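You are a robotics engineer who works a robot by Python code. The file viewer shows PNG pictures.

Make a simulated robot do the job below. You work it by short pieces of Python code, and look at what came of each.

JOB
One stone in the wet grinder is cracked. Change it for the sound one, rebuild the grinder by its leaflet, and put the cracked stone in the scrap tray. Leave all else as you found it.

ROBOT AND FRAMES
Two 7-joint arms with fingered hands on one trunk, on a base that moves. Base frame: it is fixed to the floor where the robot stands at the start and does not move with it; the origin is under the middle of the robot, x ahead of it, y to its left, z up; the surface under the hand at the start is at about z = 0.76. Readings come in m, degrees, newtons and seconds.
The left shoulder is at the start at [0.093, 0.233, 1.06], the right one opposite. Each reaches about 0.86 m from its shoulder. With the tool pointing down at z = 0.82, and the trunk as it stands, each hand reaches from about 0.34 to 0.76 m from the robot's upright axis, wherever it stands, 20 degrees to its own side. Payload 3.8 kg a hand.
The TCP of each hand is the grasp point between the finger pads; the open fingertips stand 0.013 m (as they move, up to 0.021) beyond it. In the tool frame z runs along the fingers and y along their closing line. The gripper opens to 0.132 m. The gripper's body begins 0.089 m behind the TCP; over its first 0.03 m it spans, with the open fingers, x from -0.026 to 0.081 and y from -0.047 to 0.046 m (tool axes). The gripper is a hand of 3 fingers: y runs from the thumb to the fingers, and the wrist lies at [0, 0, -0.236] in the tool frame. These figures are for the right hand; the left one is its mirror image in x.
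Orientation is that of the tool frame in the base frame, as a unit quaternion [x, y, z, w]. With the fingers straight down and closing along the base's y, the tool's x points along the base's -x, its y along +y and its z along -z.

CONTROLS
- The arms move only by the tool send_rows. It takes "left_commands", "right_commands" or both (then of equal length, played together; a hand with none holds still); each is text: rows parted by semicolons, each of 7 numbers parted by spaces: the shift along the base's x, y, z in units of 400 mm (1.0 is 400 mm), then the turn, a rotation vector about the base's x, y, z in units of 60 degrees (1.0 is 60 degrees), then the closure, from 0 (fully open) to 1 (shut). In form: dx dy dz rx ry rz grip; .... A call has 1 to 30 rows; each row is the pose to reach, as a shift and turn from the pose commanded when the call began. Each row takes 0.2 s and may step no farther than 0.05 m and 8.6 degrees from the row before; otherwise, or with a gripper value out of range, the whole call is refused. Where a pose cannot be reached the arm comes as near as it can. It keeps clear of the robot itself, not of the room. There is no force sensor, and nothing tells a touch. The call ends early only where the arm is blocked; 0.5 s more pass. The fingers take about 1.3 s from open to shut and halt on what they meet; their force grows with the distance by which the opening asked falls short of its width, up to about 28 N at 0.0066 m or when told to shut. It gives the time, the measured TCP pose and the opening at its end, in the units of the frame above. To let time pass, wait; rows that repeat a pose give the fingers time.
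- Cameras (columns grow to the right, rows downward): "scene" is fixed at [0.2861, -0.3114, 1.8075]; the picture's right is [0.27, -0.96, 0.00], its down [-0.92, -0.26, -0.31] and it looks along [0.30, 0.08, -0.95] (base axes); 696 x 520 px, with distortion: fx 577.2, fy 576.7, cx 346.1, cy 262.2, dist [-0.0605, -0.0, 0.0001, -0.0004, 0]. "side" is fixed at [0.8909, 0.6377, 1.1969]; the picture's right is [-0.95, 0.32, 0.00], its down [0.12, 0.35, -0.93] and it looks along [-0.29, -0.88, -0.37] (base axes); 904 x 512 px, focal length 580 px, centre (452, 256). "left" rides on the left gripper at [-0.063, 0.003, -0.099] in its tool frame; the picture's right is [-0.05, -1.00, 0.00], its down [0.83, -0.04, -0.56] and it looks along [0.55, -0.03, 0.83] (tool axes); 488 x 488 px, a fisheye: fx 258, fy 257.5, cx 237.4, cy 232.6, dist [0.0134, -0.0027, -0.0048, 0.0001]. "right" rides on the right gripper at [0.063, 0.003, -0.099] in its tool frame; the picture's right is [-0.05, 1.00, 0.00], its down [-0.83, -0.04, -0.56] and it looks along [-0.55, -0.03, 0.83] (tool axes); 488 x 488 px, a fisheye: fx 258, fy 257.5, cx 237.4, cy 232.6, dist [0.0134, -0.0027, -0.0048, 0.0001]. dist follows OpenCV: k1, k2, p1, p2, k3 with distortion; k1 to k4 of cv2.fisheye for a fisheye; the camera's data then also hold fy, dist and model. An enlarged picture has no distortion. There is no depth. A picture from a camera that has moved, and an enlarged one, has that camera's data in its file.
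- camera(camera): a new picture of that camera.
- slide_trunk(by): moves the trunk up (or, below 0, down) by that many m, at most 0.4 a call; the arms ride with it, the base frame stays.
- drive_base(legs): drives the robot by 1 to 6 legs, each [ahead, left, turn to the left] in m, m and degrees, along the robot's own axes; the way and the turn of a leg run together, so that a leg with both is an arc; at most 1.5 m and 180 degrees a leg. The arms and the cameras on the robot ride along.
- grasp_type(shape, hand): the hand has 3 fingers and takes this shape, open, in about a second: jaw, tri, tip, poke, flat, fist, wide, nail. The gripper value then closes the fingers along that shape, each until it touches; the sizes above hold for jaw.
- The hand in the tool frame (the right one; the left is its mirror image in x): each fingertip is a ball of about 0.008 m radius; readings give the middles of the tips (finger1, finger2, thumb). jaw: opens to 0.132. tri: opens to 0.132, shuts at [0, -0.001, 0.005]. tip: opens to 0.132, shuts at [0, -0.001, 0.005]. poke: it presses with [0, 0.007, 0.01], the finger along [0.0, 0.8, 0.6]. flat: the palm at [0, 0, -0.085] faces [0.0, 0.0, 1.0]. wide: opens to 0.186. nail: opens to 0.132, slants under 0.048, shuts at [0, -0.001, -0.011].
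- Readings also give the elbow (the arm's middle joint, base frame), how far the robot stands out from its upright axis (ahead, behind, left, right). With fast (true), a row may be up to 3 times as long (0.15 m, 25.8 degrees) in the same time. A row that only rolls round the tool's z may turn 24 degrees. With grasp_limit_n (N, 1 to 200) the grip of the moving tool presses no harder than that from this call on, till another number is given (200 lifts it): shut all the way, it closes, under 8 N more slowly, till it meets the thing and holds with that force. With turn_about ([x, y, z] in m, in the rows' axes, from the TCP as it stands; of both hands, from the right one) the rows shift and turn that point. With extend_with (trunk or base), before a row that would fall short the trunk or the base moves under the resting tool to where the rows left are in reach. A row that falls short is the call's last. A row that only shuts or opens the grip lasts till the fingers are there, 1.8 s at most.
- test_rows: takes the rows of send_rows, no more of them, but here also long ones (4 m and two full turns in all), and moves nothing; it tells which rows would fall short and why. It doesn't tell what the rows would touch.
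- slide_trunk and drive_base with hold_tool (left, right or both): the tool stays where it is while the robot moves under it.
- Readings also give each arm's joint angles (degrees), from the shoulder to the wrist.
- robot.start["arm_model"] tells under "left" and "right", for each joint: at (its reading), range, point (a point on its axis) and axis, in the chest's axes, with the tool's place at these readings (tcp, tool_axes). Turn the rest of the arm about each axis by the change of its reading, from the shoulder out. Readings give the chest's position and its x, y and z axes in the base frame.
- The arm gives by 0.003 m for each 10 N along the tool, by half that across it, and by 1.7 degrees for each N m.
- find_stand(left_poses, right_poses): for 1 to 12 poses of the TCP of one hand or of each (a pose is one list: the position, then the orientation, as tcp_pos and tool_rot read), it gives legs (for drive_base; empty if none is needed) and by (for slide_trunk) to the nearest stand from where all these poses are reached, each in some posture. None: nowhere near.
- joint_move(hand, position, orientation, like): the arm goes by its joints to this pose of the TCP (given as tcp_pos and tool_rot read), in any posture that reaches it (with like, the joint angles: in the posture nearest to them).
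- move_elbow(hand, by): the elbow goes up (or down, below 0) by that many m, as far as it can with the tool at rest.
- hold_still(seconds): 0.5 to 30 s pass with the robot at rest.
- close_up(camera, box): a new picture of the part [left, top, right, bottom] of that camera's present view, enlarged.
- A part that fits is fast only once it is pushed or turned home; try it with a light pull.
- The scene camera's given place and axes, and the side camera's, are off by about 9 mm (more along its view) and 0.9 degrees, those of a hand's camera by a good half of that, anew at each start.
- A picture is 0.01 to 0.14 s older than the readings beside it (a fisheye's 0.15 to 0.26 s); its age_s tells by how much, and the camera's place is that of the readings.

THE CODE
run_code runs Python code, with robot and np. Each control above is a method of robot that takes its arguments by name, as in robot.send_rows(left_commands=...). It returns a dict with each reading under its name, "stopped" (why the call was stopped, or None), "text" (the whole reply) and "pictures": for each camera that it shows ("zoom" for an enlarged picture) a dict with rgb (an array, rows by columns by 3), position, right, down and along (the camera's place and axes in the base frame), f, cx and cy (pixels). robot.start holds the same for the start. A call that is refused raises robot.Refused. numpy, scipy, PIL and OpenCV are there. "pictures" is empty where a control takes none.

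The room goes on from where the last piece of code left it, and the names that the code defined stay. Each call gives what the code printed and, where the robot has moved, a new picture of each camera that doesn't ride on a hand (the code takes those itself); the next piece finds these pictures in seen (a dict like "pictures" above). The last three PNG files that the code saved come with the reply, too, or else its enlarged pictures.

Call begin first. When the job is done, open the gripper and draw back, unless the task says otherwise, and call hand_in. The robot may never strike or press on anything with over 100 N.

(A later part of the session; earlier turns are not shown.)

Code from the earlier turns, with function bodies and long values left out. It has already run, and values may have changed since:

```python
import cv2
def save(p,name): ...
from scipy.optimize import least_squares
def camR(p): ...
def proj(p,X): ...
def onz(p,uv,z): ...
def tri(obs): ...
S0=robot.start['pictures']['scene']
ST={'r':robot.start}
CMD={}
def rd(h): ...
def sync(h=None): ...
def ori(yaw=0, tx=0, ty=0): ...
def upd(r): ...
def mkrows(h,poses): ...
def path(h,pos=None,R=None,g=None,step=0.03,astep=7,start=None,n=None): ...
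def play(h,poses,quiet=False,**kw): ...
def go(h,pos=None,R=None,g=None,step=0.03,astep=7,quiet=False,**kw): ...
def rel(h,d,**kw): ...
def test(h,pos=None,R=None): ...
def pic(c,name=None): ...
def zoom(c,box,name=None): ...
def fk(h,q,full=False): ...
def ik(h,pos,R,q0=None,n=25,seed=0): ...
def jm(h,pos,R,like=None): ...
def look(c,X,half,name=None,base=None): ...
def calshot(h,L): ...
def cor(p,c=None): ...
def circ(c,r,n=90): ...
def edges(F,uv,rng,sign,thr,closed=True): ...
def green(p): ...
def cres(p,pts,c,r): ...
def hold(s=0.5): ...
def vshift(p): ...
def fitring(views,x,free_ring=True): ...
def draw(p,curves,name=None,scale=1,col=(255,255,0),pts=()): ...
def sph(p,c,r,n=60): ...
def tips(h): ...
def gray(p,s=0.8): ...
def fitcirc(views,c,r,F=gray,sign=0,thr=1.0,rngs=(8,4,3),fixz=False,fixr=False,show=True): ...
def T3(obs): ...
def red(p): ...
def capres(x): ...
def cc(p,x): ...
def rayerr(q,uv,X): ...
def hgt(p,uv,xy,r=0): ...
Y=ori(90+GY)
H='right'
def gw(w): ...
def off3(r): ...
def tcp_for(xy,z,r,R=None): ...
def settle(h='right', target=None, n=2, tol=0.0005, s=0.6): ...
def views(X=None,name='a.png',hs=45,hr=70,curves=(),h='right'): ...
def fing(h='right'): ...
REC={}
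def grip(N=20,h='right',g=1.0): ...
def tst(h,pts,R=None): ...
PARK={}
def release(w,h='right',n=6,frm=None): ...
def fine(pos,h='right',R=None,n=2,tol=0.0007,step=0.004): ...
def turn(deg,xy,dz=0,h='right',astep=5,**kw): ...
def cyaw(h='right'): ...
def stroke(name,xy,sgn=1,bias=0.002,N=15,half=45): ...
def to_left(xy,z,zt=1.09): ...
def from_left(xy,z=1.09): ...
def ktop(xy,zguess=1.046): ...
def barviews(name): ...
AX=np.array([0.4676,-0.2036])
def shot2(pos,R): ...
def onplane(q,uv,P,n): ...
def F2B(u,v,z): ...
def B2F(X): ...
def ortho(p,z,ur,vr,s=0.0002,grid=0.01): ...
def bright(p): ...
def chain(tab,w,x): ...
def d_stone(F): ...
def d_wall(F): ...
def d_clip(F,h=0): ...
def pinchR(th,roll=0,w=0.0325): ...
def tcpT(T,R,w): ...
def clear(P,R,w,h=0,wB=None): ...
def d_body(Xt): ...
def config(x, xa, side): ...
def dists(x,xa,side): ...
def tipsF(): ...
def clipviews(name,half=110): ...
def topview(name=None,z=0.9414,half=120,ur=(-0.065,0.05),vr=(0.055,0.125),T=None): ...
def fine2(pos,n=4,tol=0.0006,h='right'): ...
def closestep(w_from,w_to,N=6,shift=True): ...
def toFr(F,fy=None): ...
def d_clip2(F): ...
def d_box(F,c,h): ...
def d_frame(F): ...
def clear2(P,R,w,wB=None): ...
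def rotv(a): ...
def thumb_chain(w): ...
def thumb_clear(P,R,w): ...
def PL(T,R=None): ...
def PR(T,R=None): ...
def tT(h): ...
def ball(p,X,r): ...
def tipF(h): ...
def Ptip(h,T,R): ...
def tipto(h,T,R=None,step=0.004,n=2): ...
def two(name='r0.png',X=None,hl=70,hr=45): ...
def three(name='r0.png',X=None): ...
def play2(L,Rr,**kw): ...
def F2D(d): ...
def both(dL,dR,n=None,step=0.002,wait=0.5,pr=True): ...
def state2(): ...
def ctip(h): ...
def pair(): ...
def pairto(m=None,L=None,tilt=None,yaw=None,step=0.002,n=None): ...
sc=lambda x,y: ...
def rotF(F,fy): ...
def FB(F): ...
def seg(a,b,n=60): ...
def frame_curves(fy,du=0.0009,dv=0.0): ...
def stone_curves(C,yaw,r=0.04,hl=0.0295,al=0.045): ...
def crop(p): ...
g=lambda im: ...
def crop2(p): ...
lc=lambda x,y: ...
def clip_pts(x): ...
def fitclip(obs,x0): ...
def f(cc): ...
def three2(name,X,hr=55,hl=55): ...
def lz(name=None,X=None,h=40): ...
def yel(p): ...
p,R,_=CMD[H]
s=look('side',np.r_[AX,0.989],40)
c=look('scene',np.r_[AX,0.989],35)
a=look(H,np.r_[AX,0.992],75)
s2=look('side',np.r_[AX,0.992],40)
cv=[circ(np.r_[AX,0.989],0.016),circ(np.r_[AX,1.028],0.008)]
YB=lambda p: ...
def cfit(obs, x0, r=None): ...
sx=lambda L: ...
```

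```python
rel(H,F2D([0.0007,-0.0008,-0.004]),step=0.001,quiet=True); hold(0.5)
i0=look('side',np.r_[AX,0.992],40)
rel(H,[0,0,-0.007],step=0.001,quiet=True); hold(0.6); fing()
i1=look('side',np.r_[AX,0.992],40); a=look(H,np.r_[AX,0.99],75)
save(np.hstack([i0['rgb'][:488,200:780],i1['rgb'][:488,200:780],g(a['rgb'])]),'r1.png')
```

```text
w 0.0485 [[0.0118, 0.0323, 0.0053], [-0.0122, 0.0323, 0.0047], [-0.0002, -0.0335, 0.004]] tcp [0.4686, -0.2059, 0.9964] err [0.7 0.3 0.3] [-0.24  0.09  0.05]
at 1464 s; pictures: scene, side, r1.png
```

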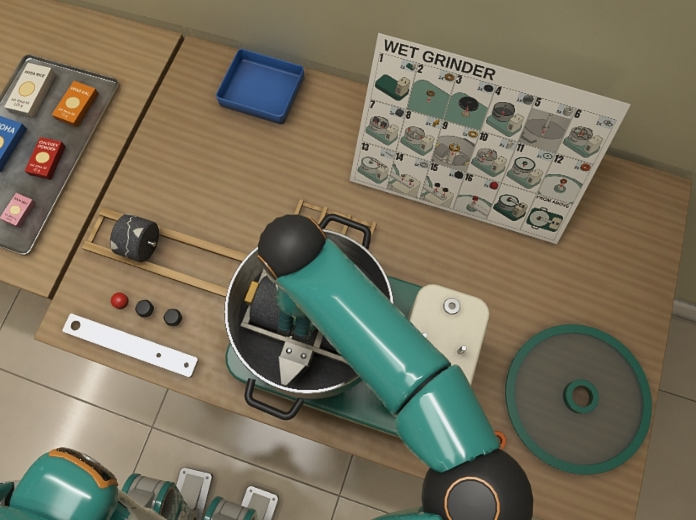

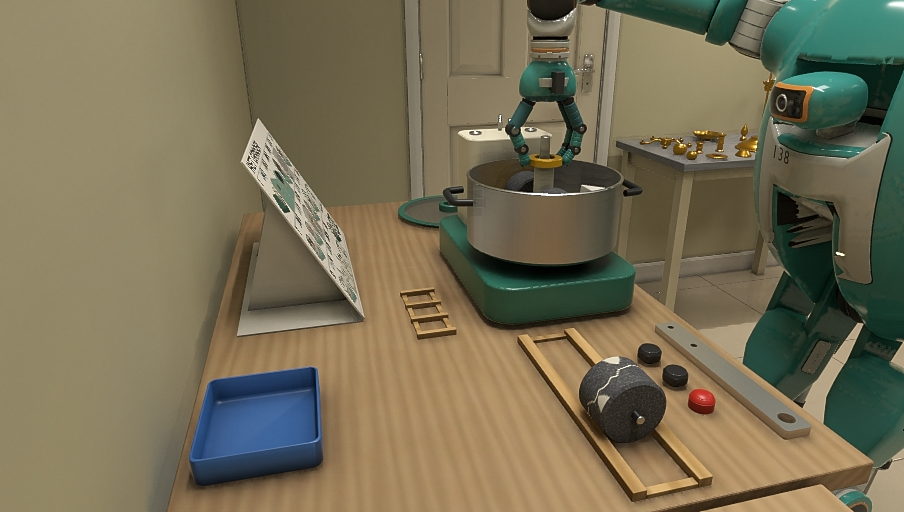

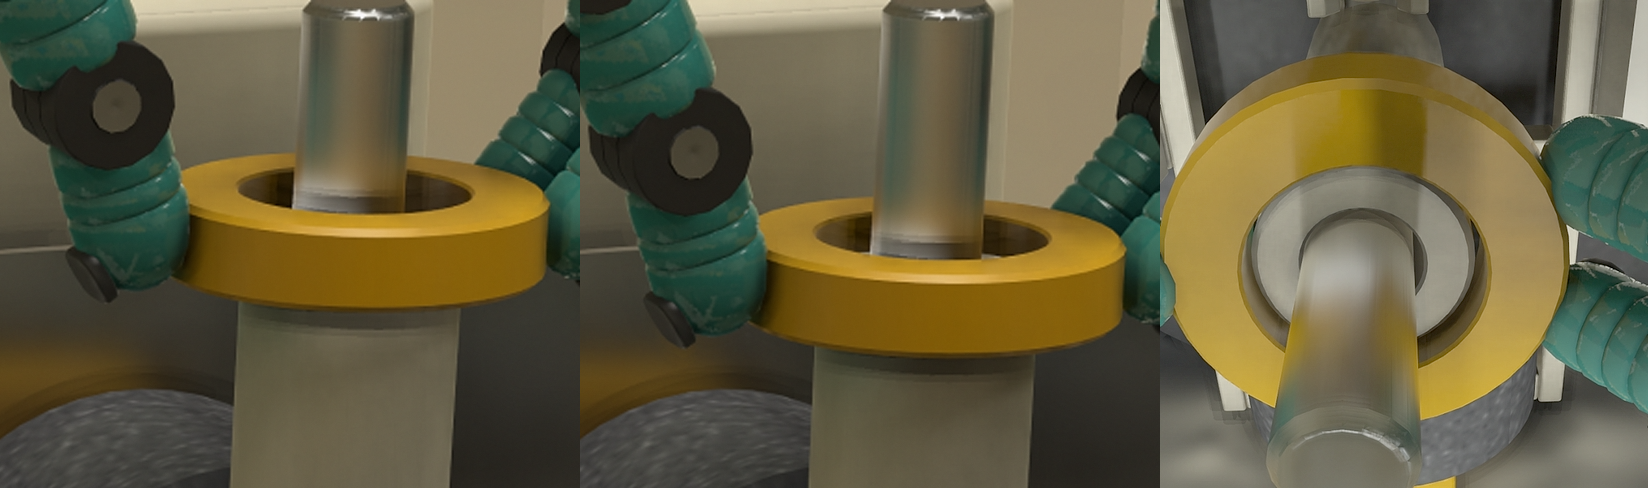

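```python
rel(H,[0,0,-0.030],step=0.003,quiet=True)
rel(H,F2D([0,0.0005,-0.020]),step=0.002,quiet=True); hold(0.6); fing()
a=pic(H)
rel(H,[0,0,-0.0065],step=0.001,quiet=True); hold(0.6); fing()
b=look(H,rd(H)[0],100); print(REC['ring']['hand']['f'],b['f'])
save(np.hstack([g(a['rgb']),g(b['rgb']),g(REC['ring']['hand']['rgb'])]),'r1.png')
```

```text
w 0.0485 [[0.0118, 0.0323, 0.0053], [-0.0122, 0.0323, 0.0047], [-0.0002, -0.0335, 0.004]] tcp [0.4704, -0.2046, 0.9462] err [2.5 1.1 0.1] [-0.24  0.09  0.05]
w 0.0485 [[0.0118, 0.0323, 0.0053], [-0.0122, 0.0323, 0.0047], [-0.0002, -0.0335, 0.004]] tcp [0.4687, -0.204, 0.9393] err [ 0.8  1.7 -0.3] [-0.24  0.09  0.05]
563.3 563.0
at 1471 s; pictures: scene, side, r1.png
```

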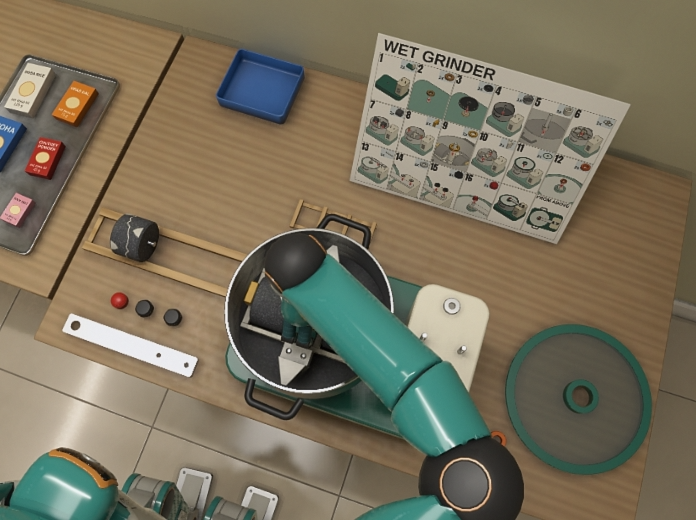

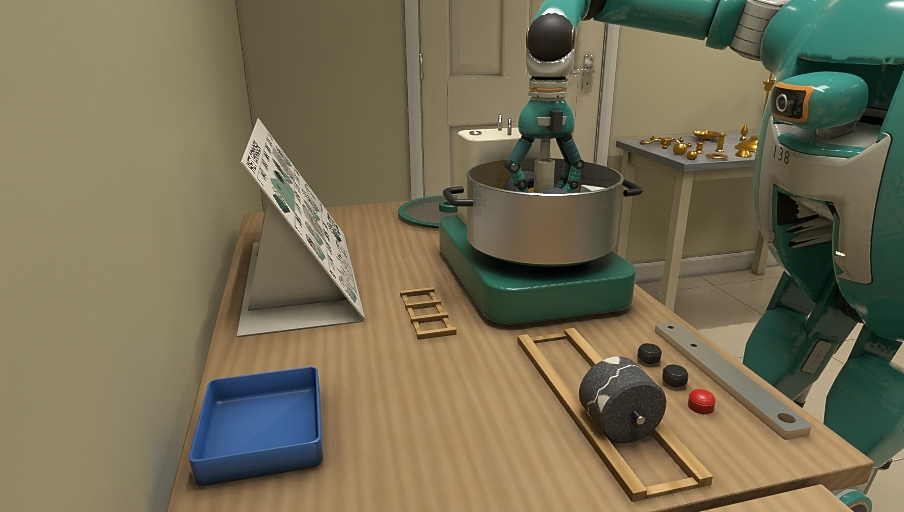

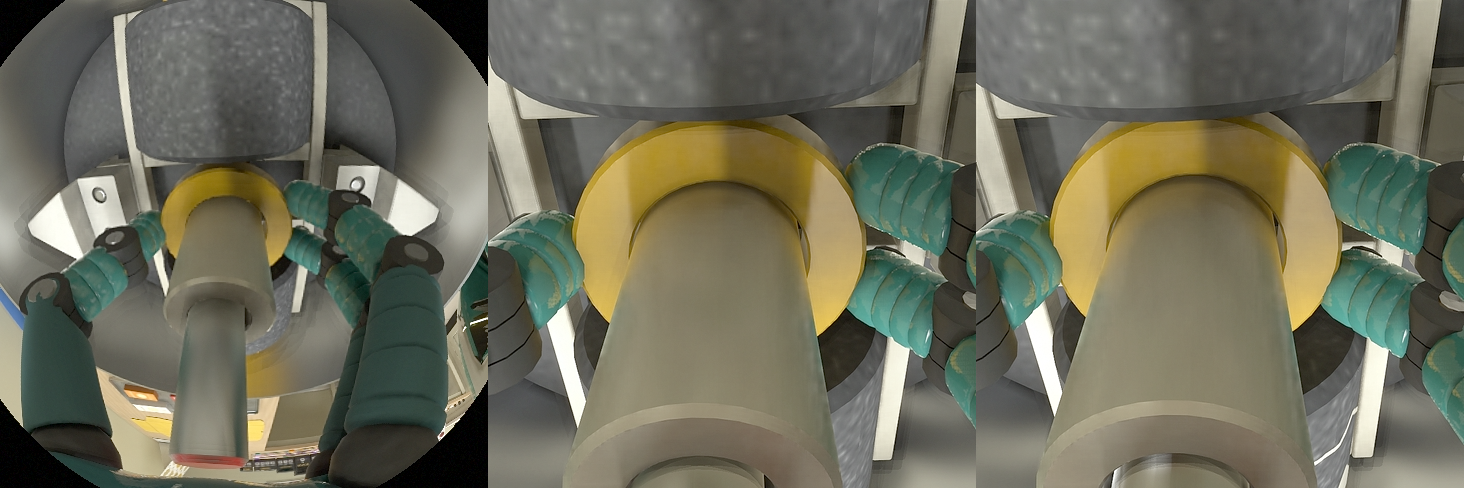

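```python
rel(H,[0,0,-0.0016],step=0.0008,quiet=True); hold(0.6); fing()
release(0.066,n=8)
b0=look(H,np.r_[AX,0.9365],100)
rel(H,[0,0,0.022],step=0.004,quiet=True)
print(fine(np.r_[AX+[0.0012,0.0003],0.9605],n=1))
go(H,g=gw(0.0335),quiet=True,grasp_limit_n=10); hold(0.8); fing()
b1=look(H,np.r_[AX,0.9365],100); p1=CMD[H][0].copy()
for k in range(6):
    rel(H,[0,0,-0.002],step=0.001,quiet=True); hold(0.5); print(CMD[H][0][2].round(4),rd(H)[0],np.array(ST['r']['right_fingertips'])[:,1:].tolist())
b2=look(H,np.r_[AX,0.9365],100)
go(H,p1,step=0.003,quiet=True); hold(0.6)
b3=look(H,np.r_[AX,0.9365],100)
save(np.vstack([np.hstack([g(b0['rgb']),g(b1['rgb'])]),np.hstack([g(b2['rgb']),g(b3['rgb'])])]),'r1.png')
```

```text
w 0.0485 [[0.0118, 0.0323, 0.0053], [-0.0122, 0.0323, 0.0047], [-0.0002, -0.0335, 0.004]] tcp [0.4689, -0.2042, 0.9394] err [1.  1.5 1.4] [-0.16  0.    0.05]
[ 0.0002  0.0004 -0.0001]
w 0.0325 [[0.012, 0.0257, 0.0048], [-0.0118, 0.0248, 0.0054], [-0.0003, -0.0247, 0.0043]] tcp [0.469, -0.2028, 0.9603] err [ 1.6  1.5 -1. ] [-0.24  0.09  0.05]
0.9593 [ 0.4689 -0.2037  0.9567] [[0.0257, 0.0048], [0.0248, 0.0054], [-0.0247, 0.0043]]
0.9573 [ 0.4684 -0.2024  0.9556] [[0.0257, 0.0048], [0.0248, 0.0054], [-0.0247, 0.0043]]
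0.9553 [ 0.4696 -0.2042  0.9538] [[0.0257, 0.0048], [0.0248, 0.0054], [-0.0247, 0.0043]]
0.9533 [ 0.468  -0.2039  0.9515] [[0.0257, 0.0048], [0.0248, 0.0054], [-0.0247, 0.0043]]
0.9513 [ 0.4681 -0.2035  0.951 ] [[0.0236, 0.0044], [0.0248, 0.0054], [-0.0255, 0.0039]]
0.9493 [ 0.4678 -0.2031  0.9511] [[0.0238, 0.0046], [0.0248, 0.0054], [-0.0255, 0.0039]]
at 1492 s; pictures: scene, side, r1.png
```

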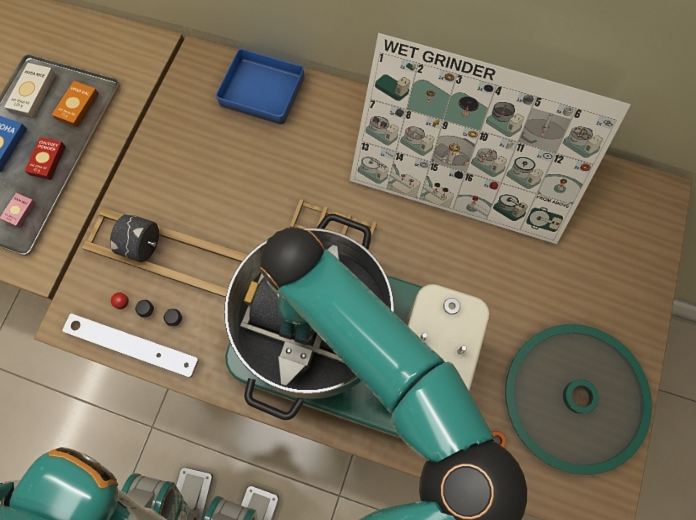

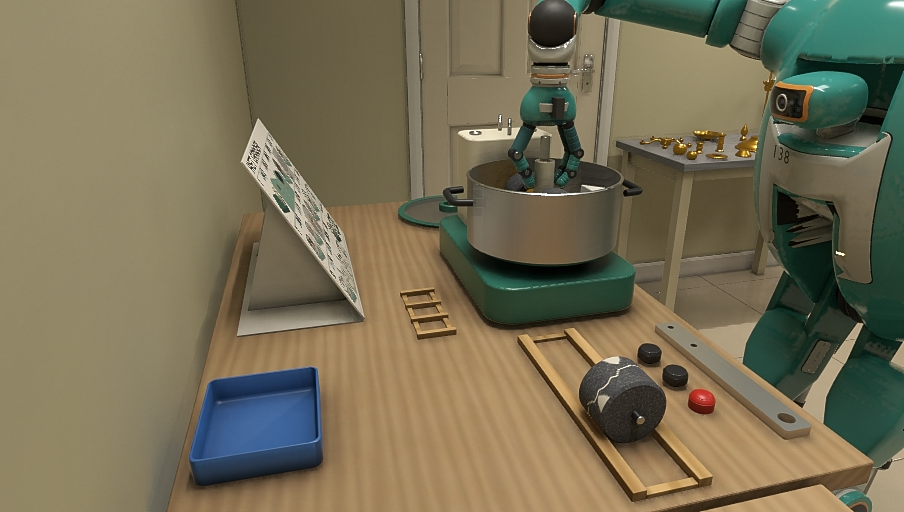

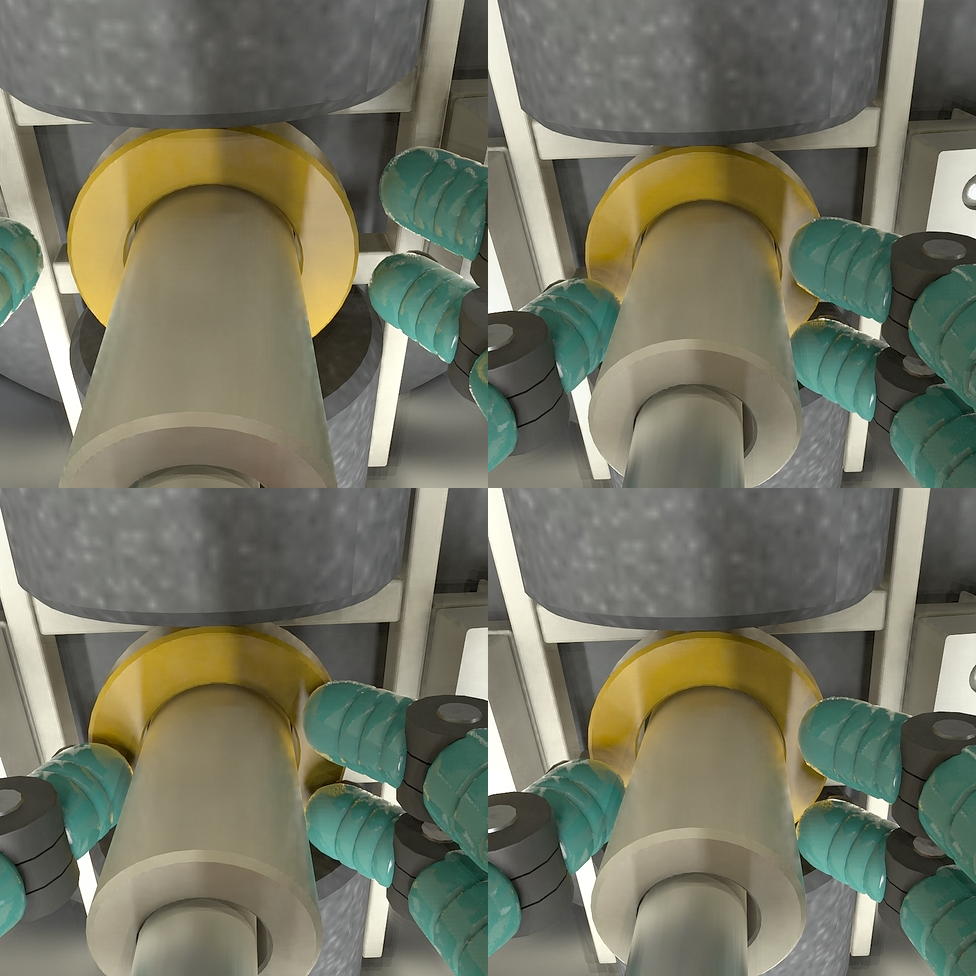

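```python
go(H,g=gw(0.06),quiet=True); hold(0.5)
rel(H,[0,0,0.05],step=0.008,quiet=True); rel(H,[0,0,0.085],step=0.02,quiet=True)
go(H,[0.46,-0.50,1.11],step=0.03); hold(0.6)
c=look('scene',F2B(0,0,0.91),110); save(cv2.resize(g(c['rgb']),None,fx=1.5,fy=1.5,interpolation=cv2.INTER_CUBIC),'r0.png')
save(cv2.resize(S0['rgb'][190:440,190:500],None,fx=3,fy=3,interpolation=cv2.INTER_CUBIC),'r1.png')
```

```text
right t=1498.6 pos [ 0.462  -0.4983  1.1098] err mm [ 2.   1.7 -0.2] deg [-0.1  0.1  0. ] w 0.0592
at 1499 s; pictures: scene, side, r0.png, r1.png
```

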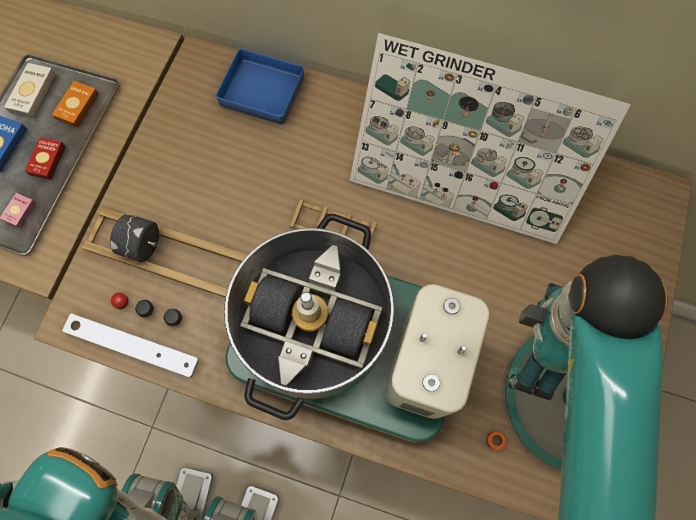

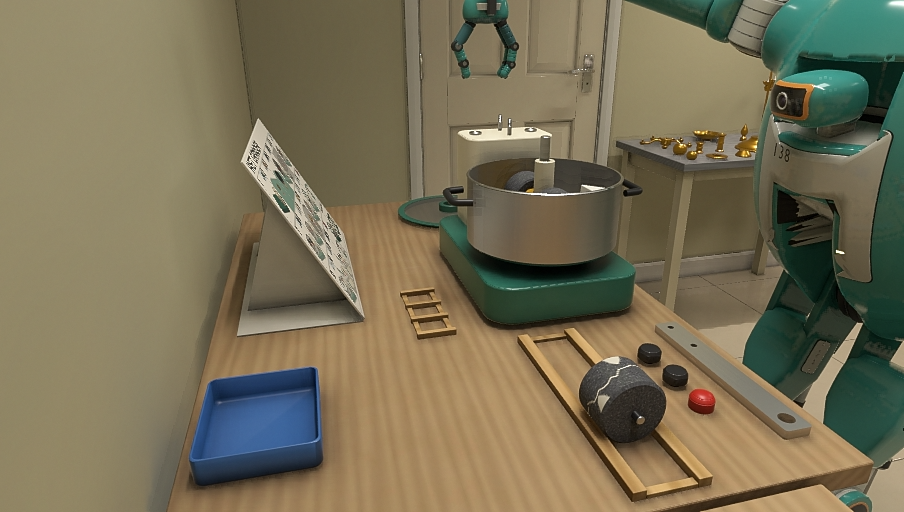

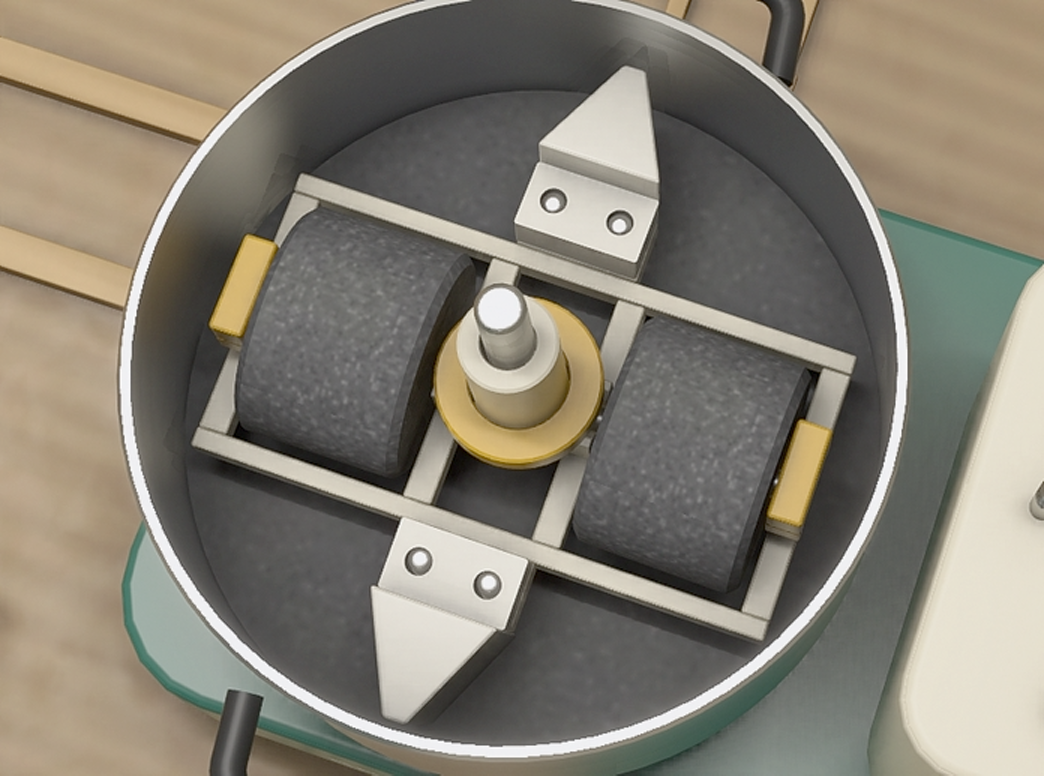

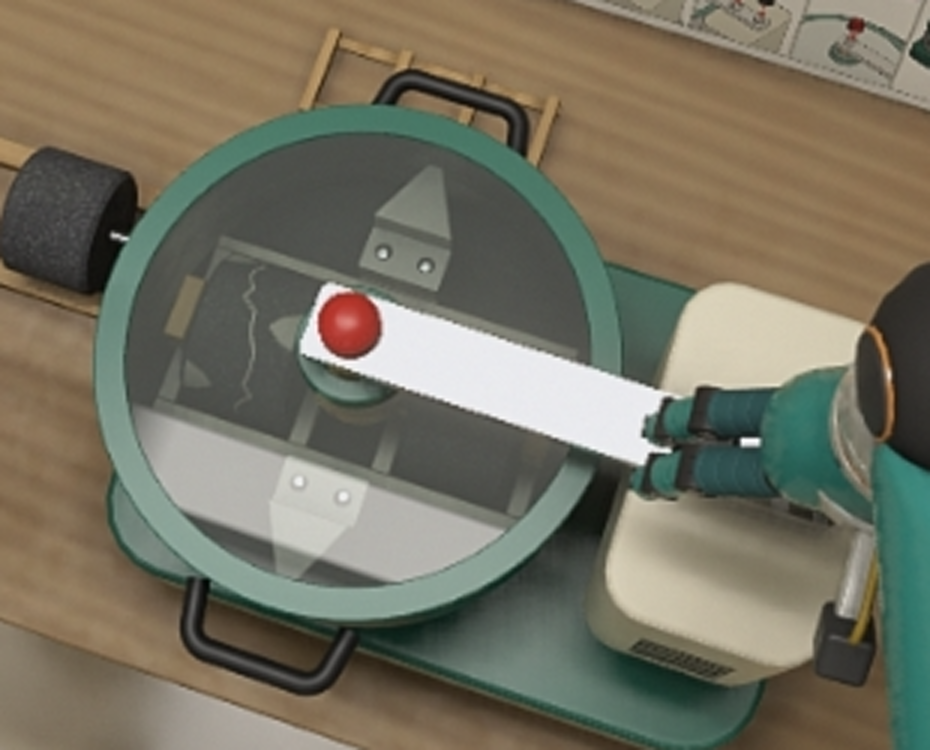

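```python
go(H,[0.477,-0.682,1.0],Y,g=gw(0.075),step=0.03,quiet=True,grasp_limit_n=20)
go(H,[0.477,-0.682,0.90],step=0.03)
r=upd(robot.slide_trunk(by=-0.07,hold_tool='right')); print(r['stopped'],r['chest position'],rd(H)[0],rd('left')[0]); sync('left')
p,R=rd(H); CMD[H]=[p,R,CMD[H][2]]
go(H,[0.477,-0.682,0.85],Y,step=0.015,quiet=True)
print(fine([0.4772,-0.6819,0.815],step=0.01,n=1),ST['r']['right_joint angles'])
a=look(H,np.array([0.476,-0.682,0.785]),110)
print(PARK['lid']['hand']['f'],PARK['lid']['open']['f'],PARK['lid']['open']['tcp'][0])
x=fitcirc([a],[0.476,-0.682,0.784],0.029,fixz=True,fixr=True)
save(np.hstack([draw(a,[circ(x[:3],0.029),circ(x[:3],0.0175)]),PARK['lid']['open']['rgb'],REC['lid']['hand']['rgb']]),'r1.png')
```

```text
right t=1502.8 pos [ 0.4772 -0.6719  0.9031] err mm [ 0.2 10.1  3.1] deg [-0.2  0.1  0. ] w 0.0751
None [0.0311, 0.0001, 1.106] [ 0.4772 -0.673   0.9024] [0.3307 0.4588 1.041 ]
[-0.0015 -0.0016 -0.0014] [82.1, 86.6, -82.9, 42.0, -66.0, 75.0, -24.5]
561.7 565.2 [ 0.4772 -0.6819  0.7858]
circ [ 0.4756 -0.6828  0.784   0.029 ] med px 0.43 [67]
at 1510 s; pictures: scene, side, r1.png
```

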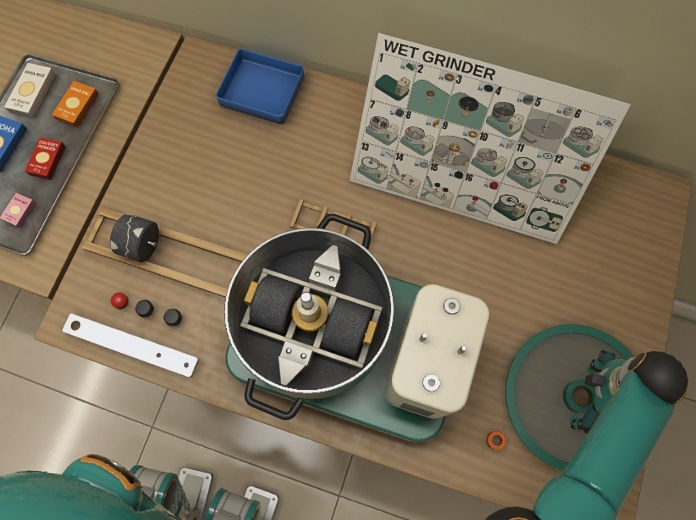

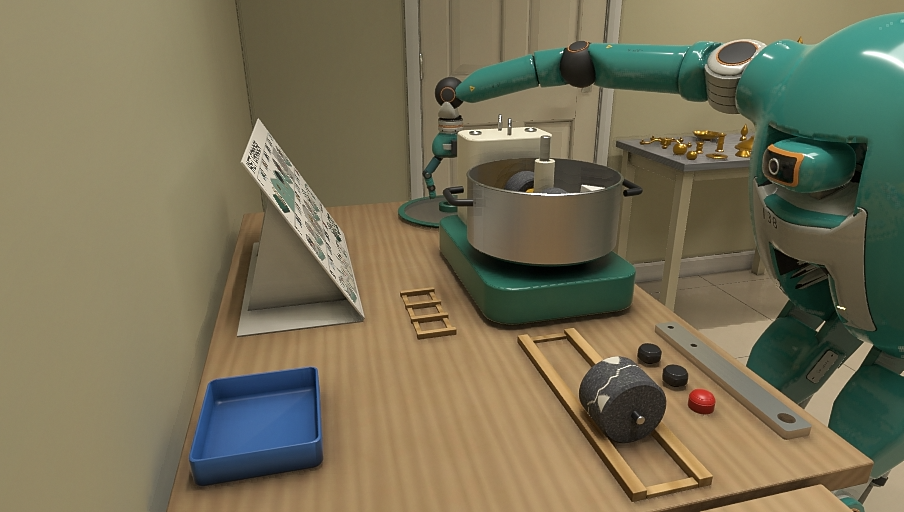

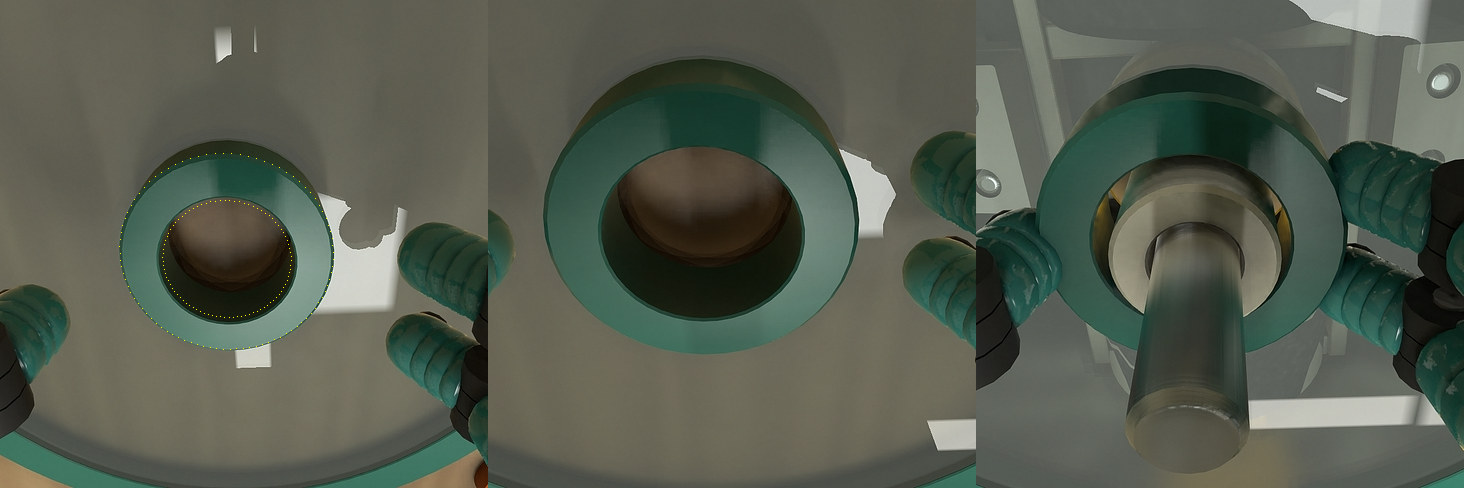

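```python
print(fine([0.4768,-0.6824,0.7875],step=0.004,n=2))
p,R,_=CMD[H]
play(H,[(p,R,gw(w)) for w in (0.069,0.064,0.060,0.057,0.055)],quiet=True,grasp_limit_n=12); grip(12)
a=look(H,rd(H)[0],100)
rel(H,[0,0,0.012],step=0.0015,quiet=True); rel(H,[0,0,0.015],step=0.004,quiet=True); hold(0.8); fing()
b=look(H,rd(H)[0],100); s=look('side',rd(H)[0]-[0,0,0.02],75)
save(np.hstack([a['rgb'],b['rgb'],REC['lid']['hand']['rgb']]),'r1.png'); draw(s,[circ(rd(H)[0]-[0.001,0,0.0156],0.13,200)],'r2.png');
```

```text
[-0.0007 -0.0007 -0.0016]
w 0.0498 [[0.0122, 0.0325, 0.0054], [-0.0119, 0.0336, 0.005], [-0.0001, -0.0342, 0.0042]] tcp [0.4762, -0.683, 0.7857] err [ 0.3 -0.8 -1.9] [-0.4   0.09  0.13]
w 0.0498 [[0.0122, 0.0325, 0.0054], [-0.0119, 0.0336, 0.005], [-0.0001, -0.0342, 0.0042]] tcp [0.4766, -0.6851, 0.8151] err [ 0.7 -2.9  0.5] [-0.24  0.09 -0.04]
at 1522 s; pictures: scene, side, r1.png, r2.png
```

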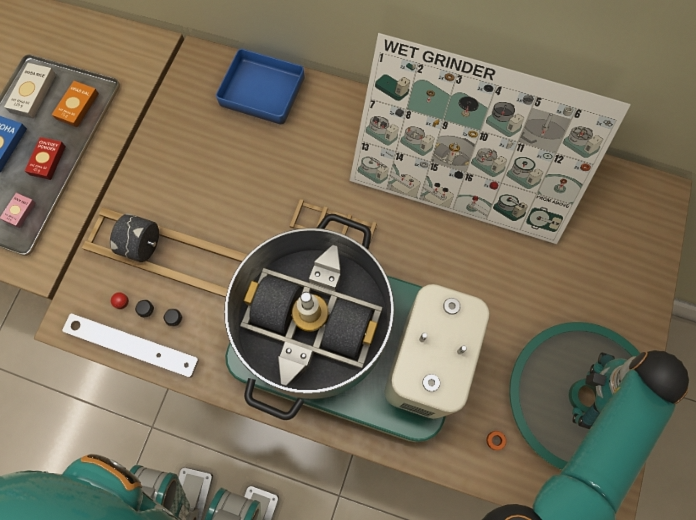

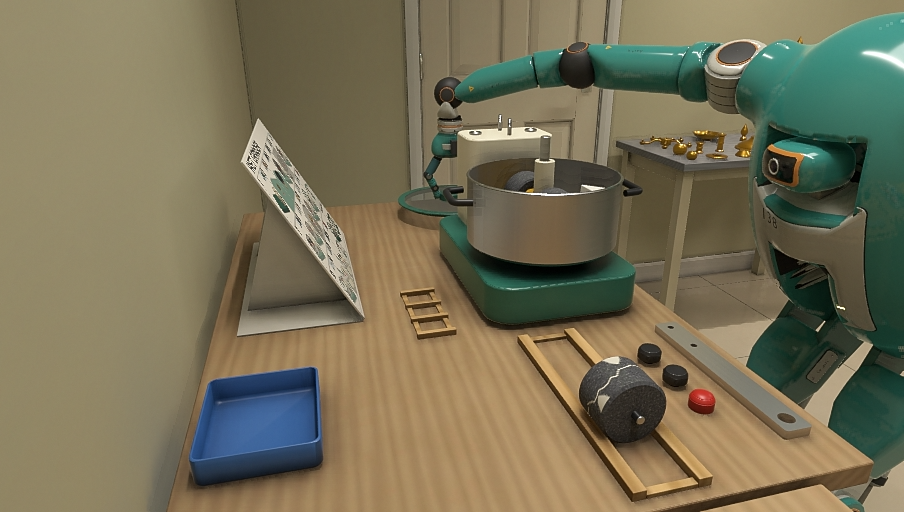

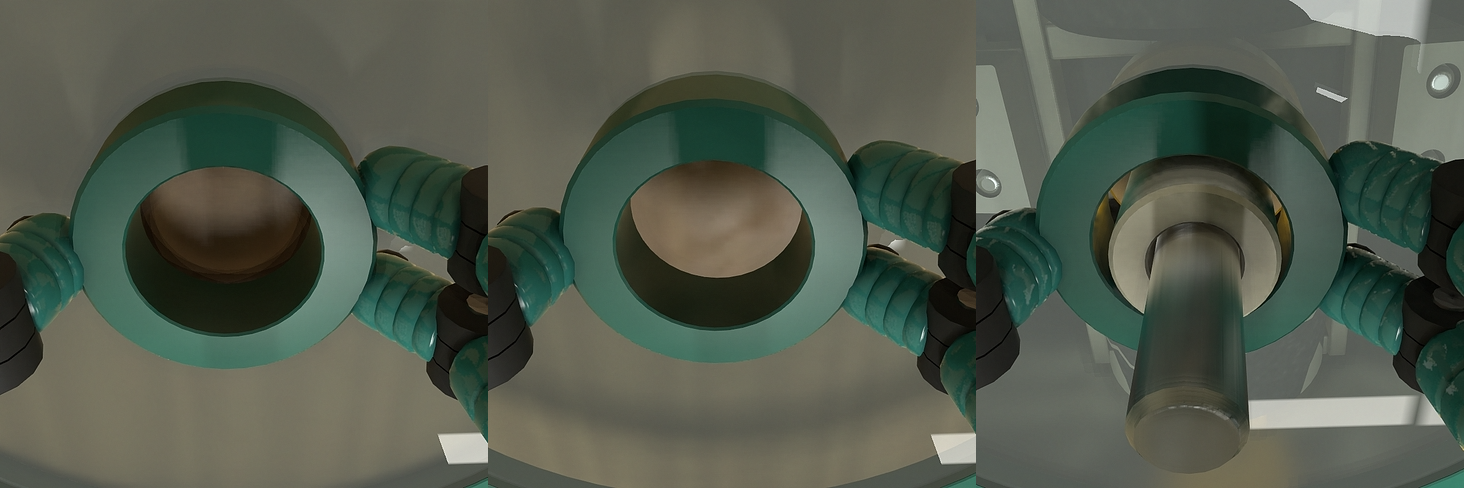

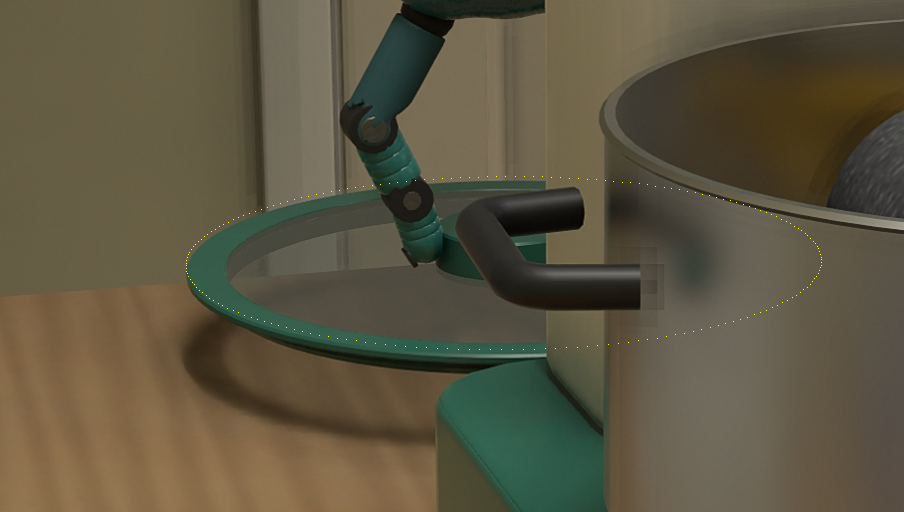

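```python
go(H,[0.475,-0.67,0.95],step=0.012,quiet=True)
r=upd(robot.slide_trunk(by=0.06,hold_tool='right')); print(r['stopped'],r['chest position'],rd(H)[0],r['trunk travel left (down, up)']); sync('left')
p,R=rd(H); CMD[H]=[p,R,CMD[H][2]]
go(H,[0.47,-0.655,1.09],Y,step=0.012,quiet=True)
go(H,[0.4688,-0.2037,1.09],step=0.018,quiet=True)
print(fine([0.4688,-0.2037,1.07],step=0.006,n=1)); fing()
a=look(H,rd(H)[0],100); s=look('side',np.r_[AX,1.02],120)
save(a,'r1.png'); draw(s,[circ(rd(H)[0]-[0.001,0,0.0156],0.13,300)],'r2.png');
```

```text
None [-0.0006, 0.0002, 1.1671] [ 0.4759 -0.6707  0.9482] [-0.462, 0.019]
[0.0002 0.0003 0.0003]
w 0.0496 [[0.0122, 0.0325, 0.0054], [-0.0118, 0.0319, 0.0056], [-0.0001, -0.0342, 0.0042]] tcp [0.469, -0.2034, 1.0703] err [ 0.4 -0.3  2.5] [ 0.32 -0.17  0.05]
at 1538 s; pictures: scene, side, r1.png, r2.png
```

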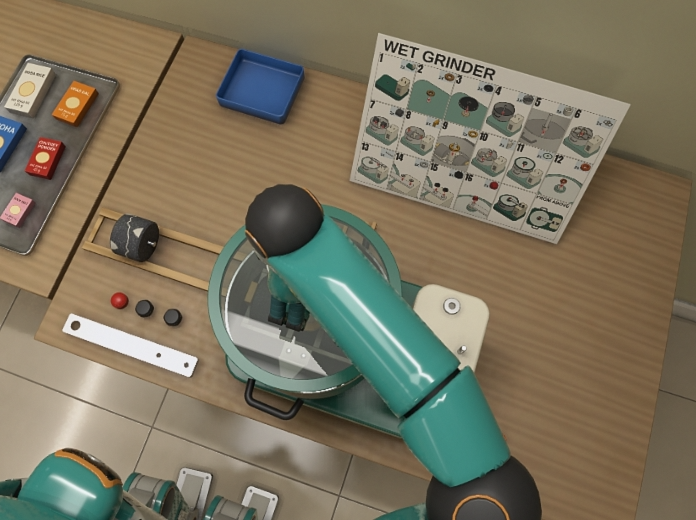

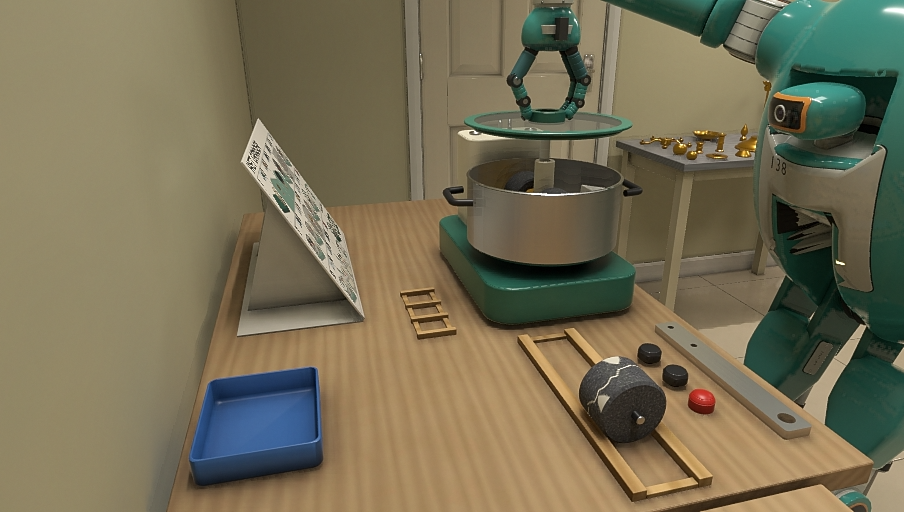

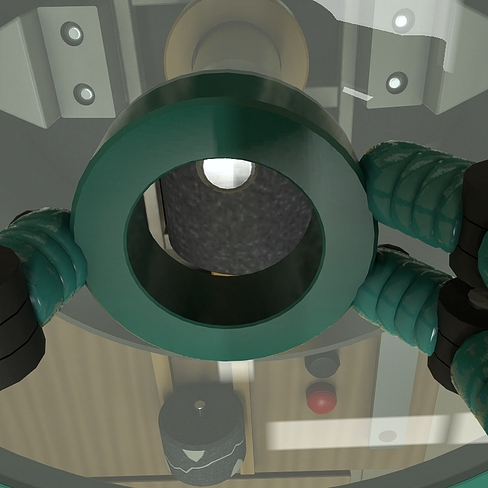

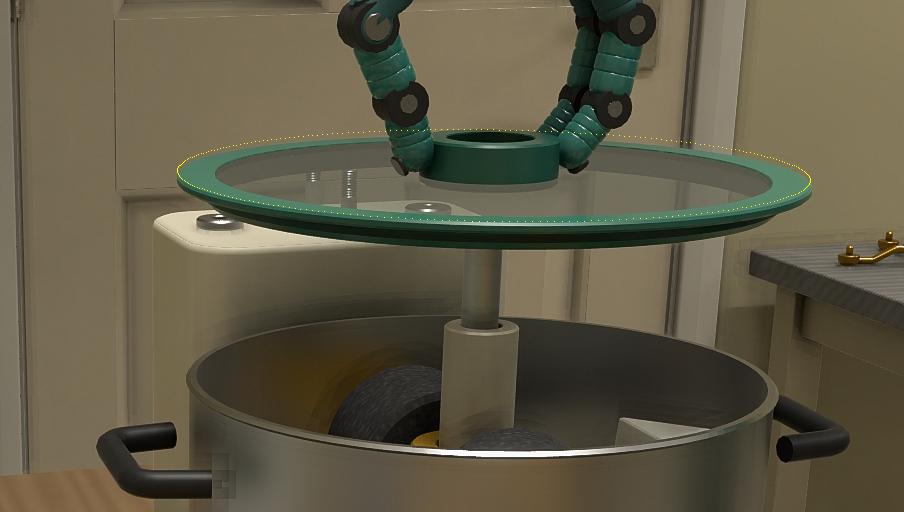

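```python
print(fine([0.4688,-0.2037,1.022],step=0.005,n=1))
a=look(H,rd(H)[0],100)
rel(H,[0,0,-0.02],step=0.002,quiet=True); hold(0.6); fing()
b=look(H,rd(H)[0],100); s=look('side',np.r_[AX,0.97],100)
save(np.hstack([g(a['rgb']),g(b['rgb']),g(REC['lid']['hand']['rgb'])]),'r1.png'); save(cv2.resize(s['rgb'][100:420],None,fx=1.6,fy=1.6,interpolation=cv2.INTER_CUBIC),'r2.png')
```

```text
[-0.0008 -0.0006 -0.0018]
w 0.0496 [[0.0122, 0.0325, 0.0054], [-0.0118, 0.0319, 0.0056], [-0.0001, -0.0342, 0.0042]] tcp [0.4692, -0.2019, 1.0004] err [0.4 1.2 1.4] [ 0.24 -0.25  0.21]
at 1546 s; pictures: scene, side, r1.png, r2.png
```

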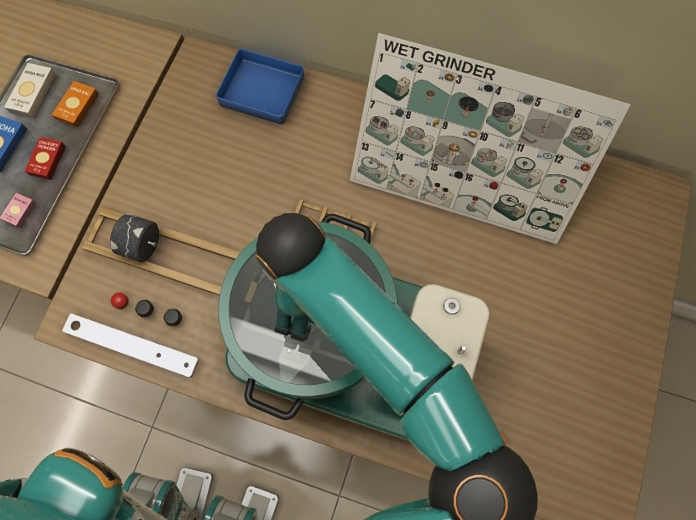

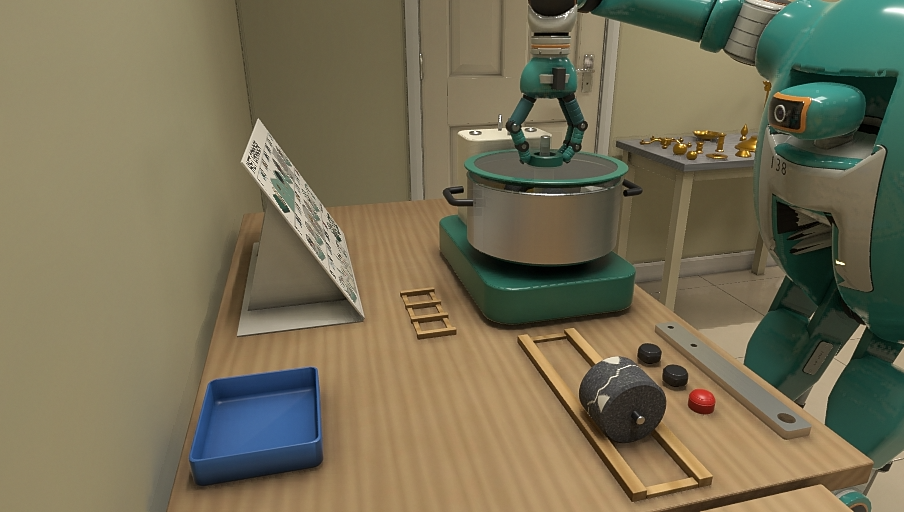

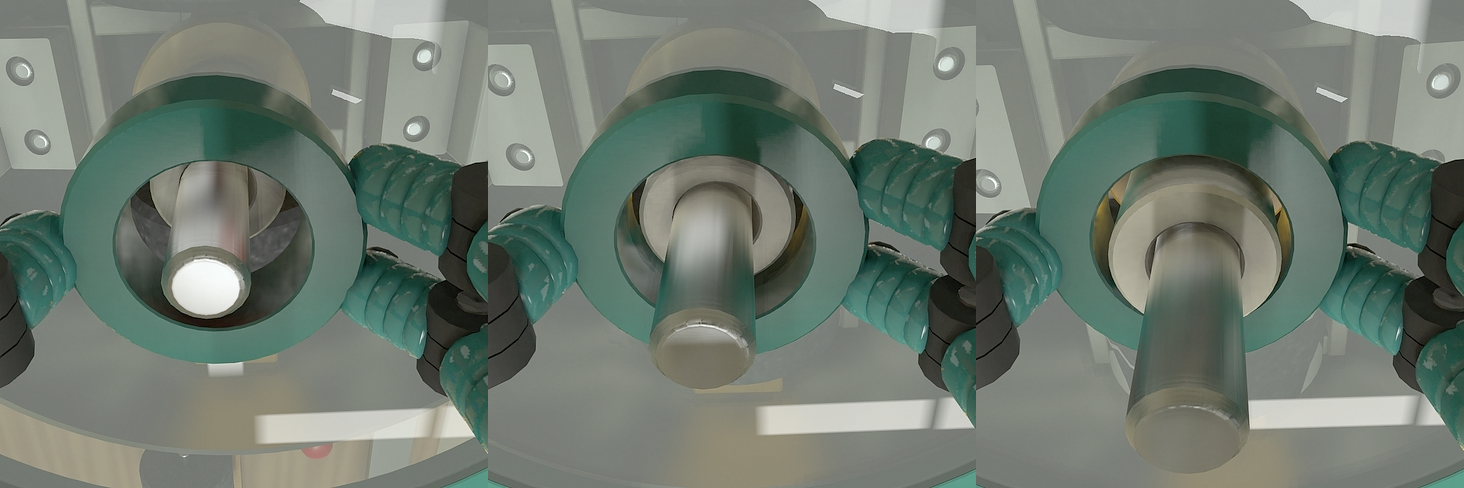

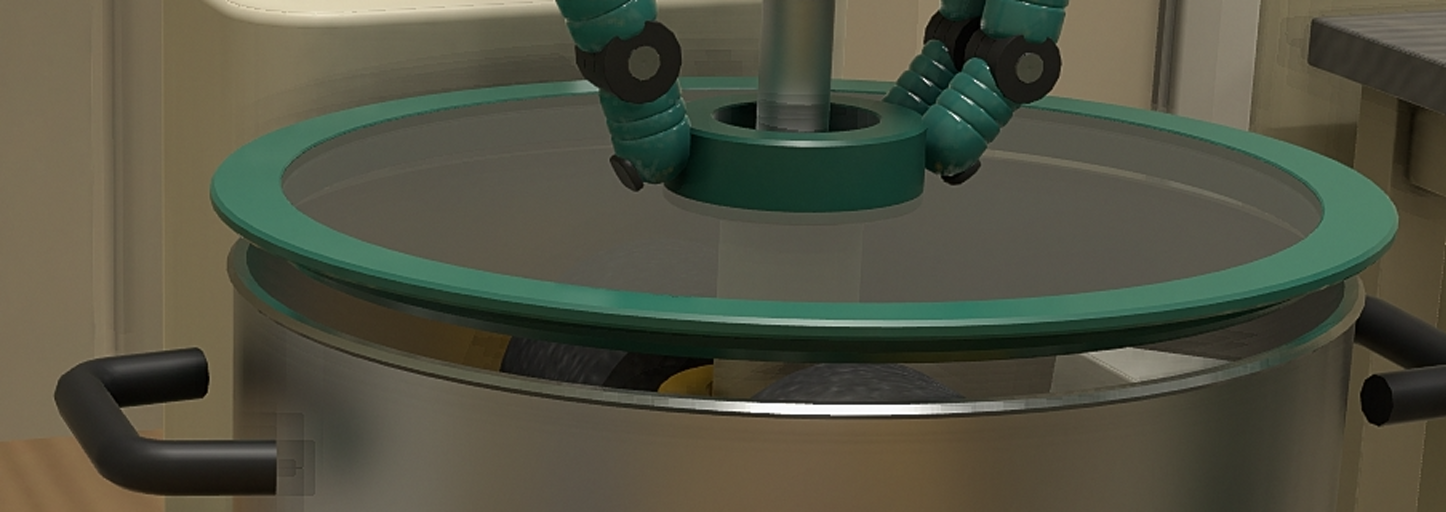

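```python
rel(H,F2D([0.0011,-0.0011,-0.003]),step=0.001,quiet=True)
rel(H,[0,0,-0.0105],step=0.001,quiet=True); hold(0.6); fing()
s=look('side',np.r_[AX,0.97],100); b=look(H,rd(H)[0],100)
save(np.hstack([g(b['rgb']),g(REC['lid']['hand']['rgb'])]),'r1.png'); save(cv2.resize(s['rgb'][100:420],None,fx=1.6,fy=1.6,interpolation=cv2.INTER_CUBIC),'r2.png')
```

```text
w 0.0494 [[0.0122, 0.0325, 0.0054], [-0.0118, 0.0319, 0.0056], [-0.0001, -0.0342, 0.0042]] tcp [0.4701, -0.2044, 0.9883] err [ 0.3 -0.2  2.8] [ 0.32 -0.17  0.21]
at 1550 s; pictures: scene, side, r1.png, r2.png
```

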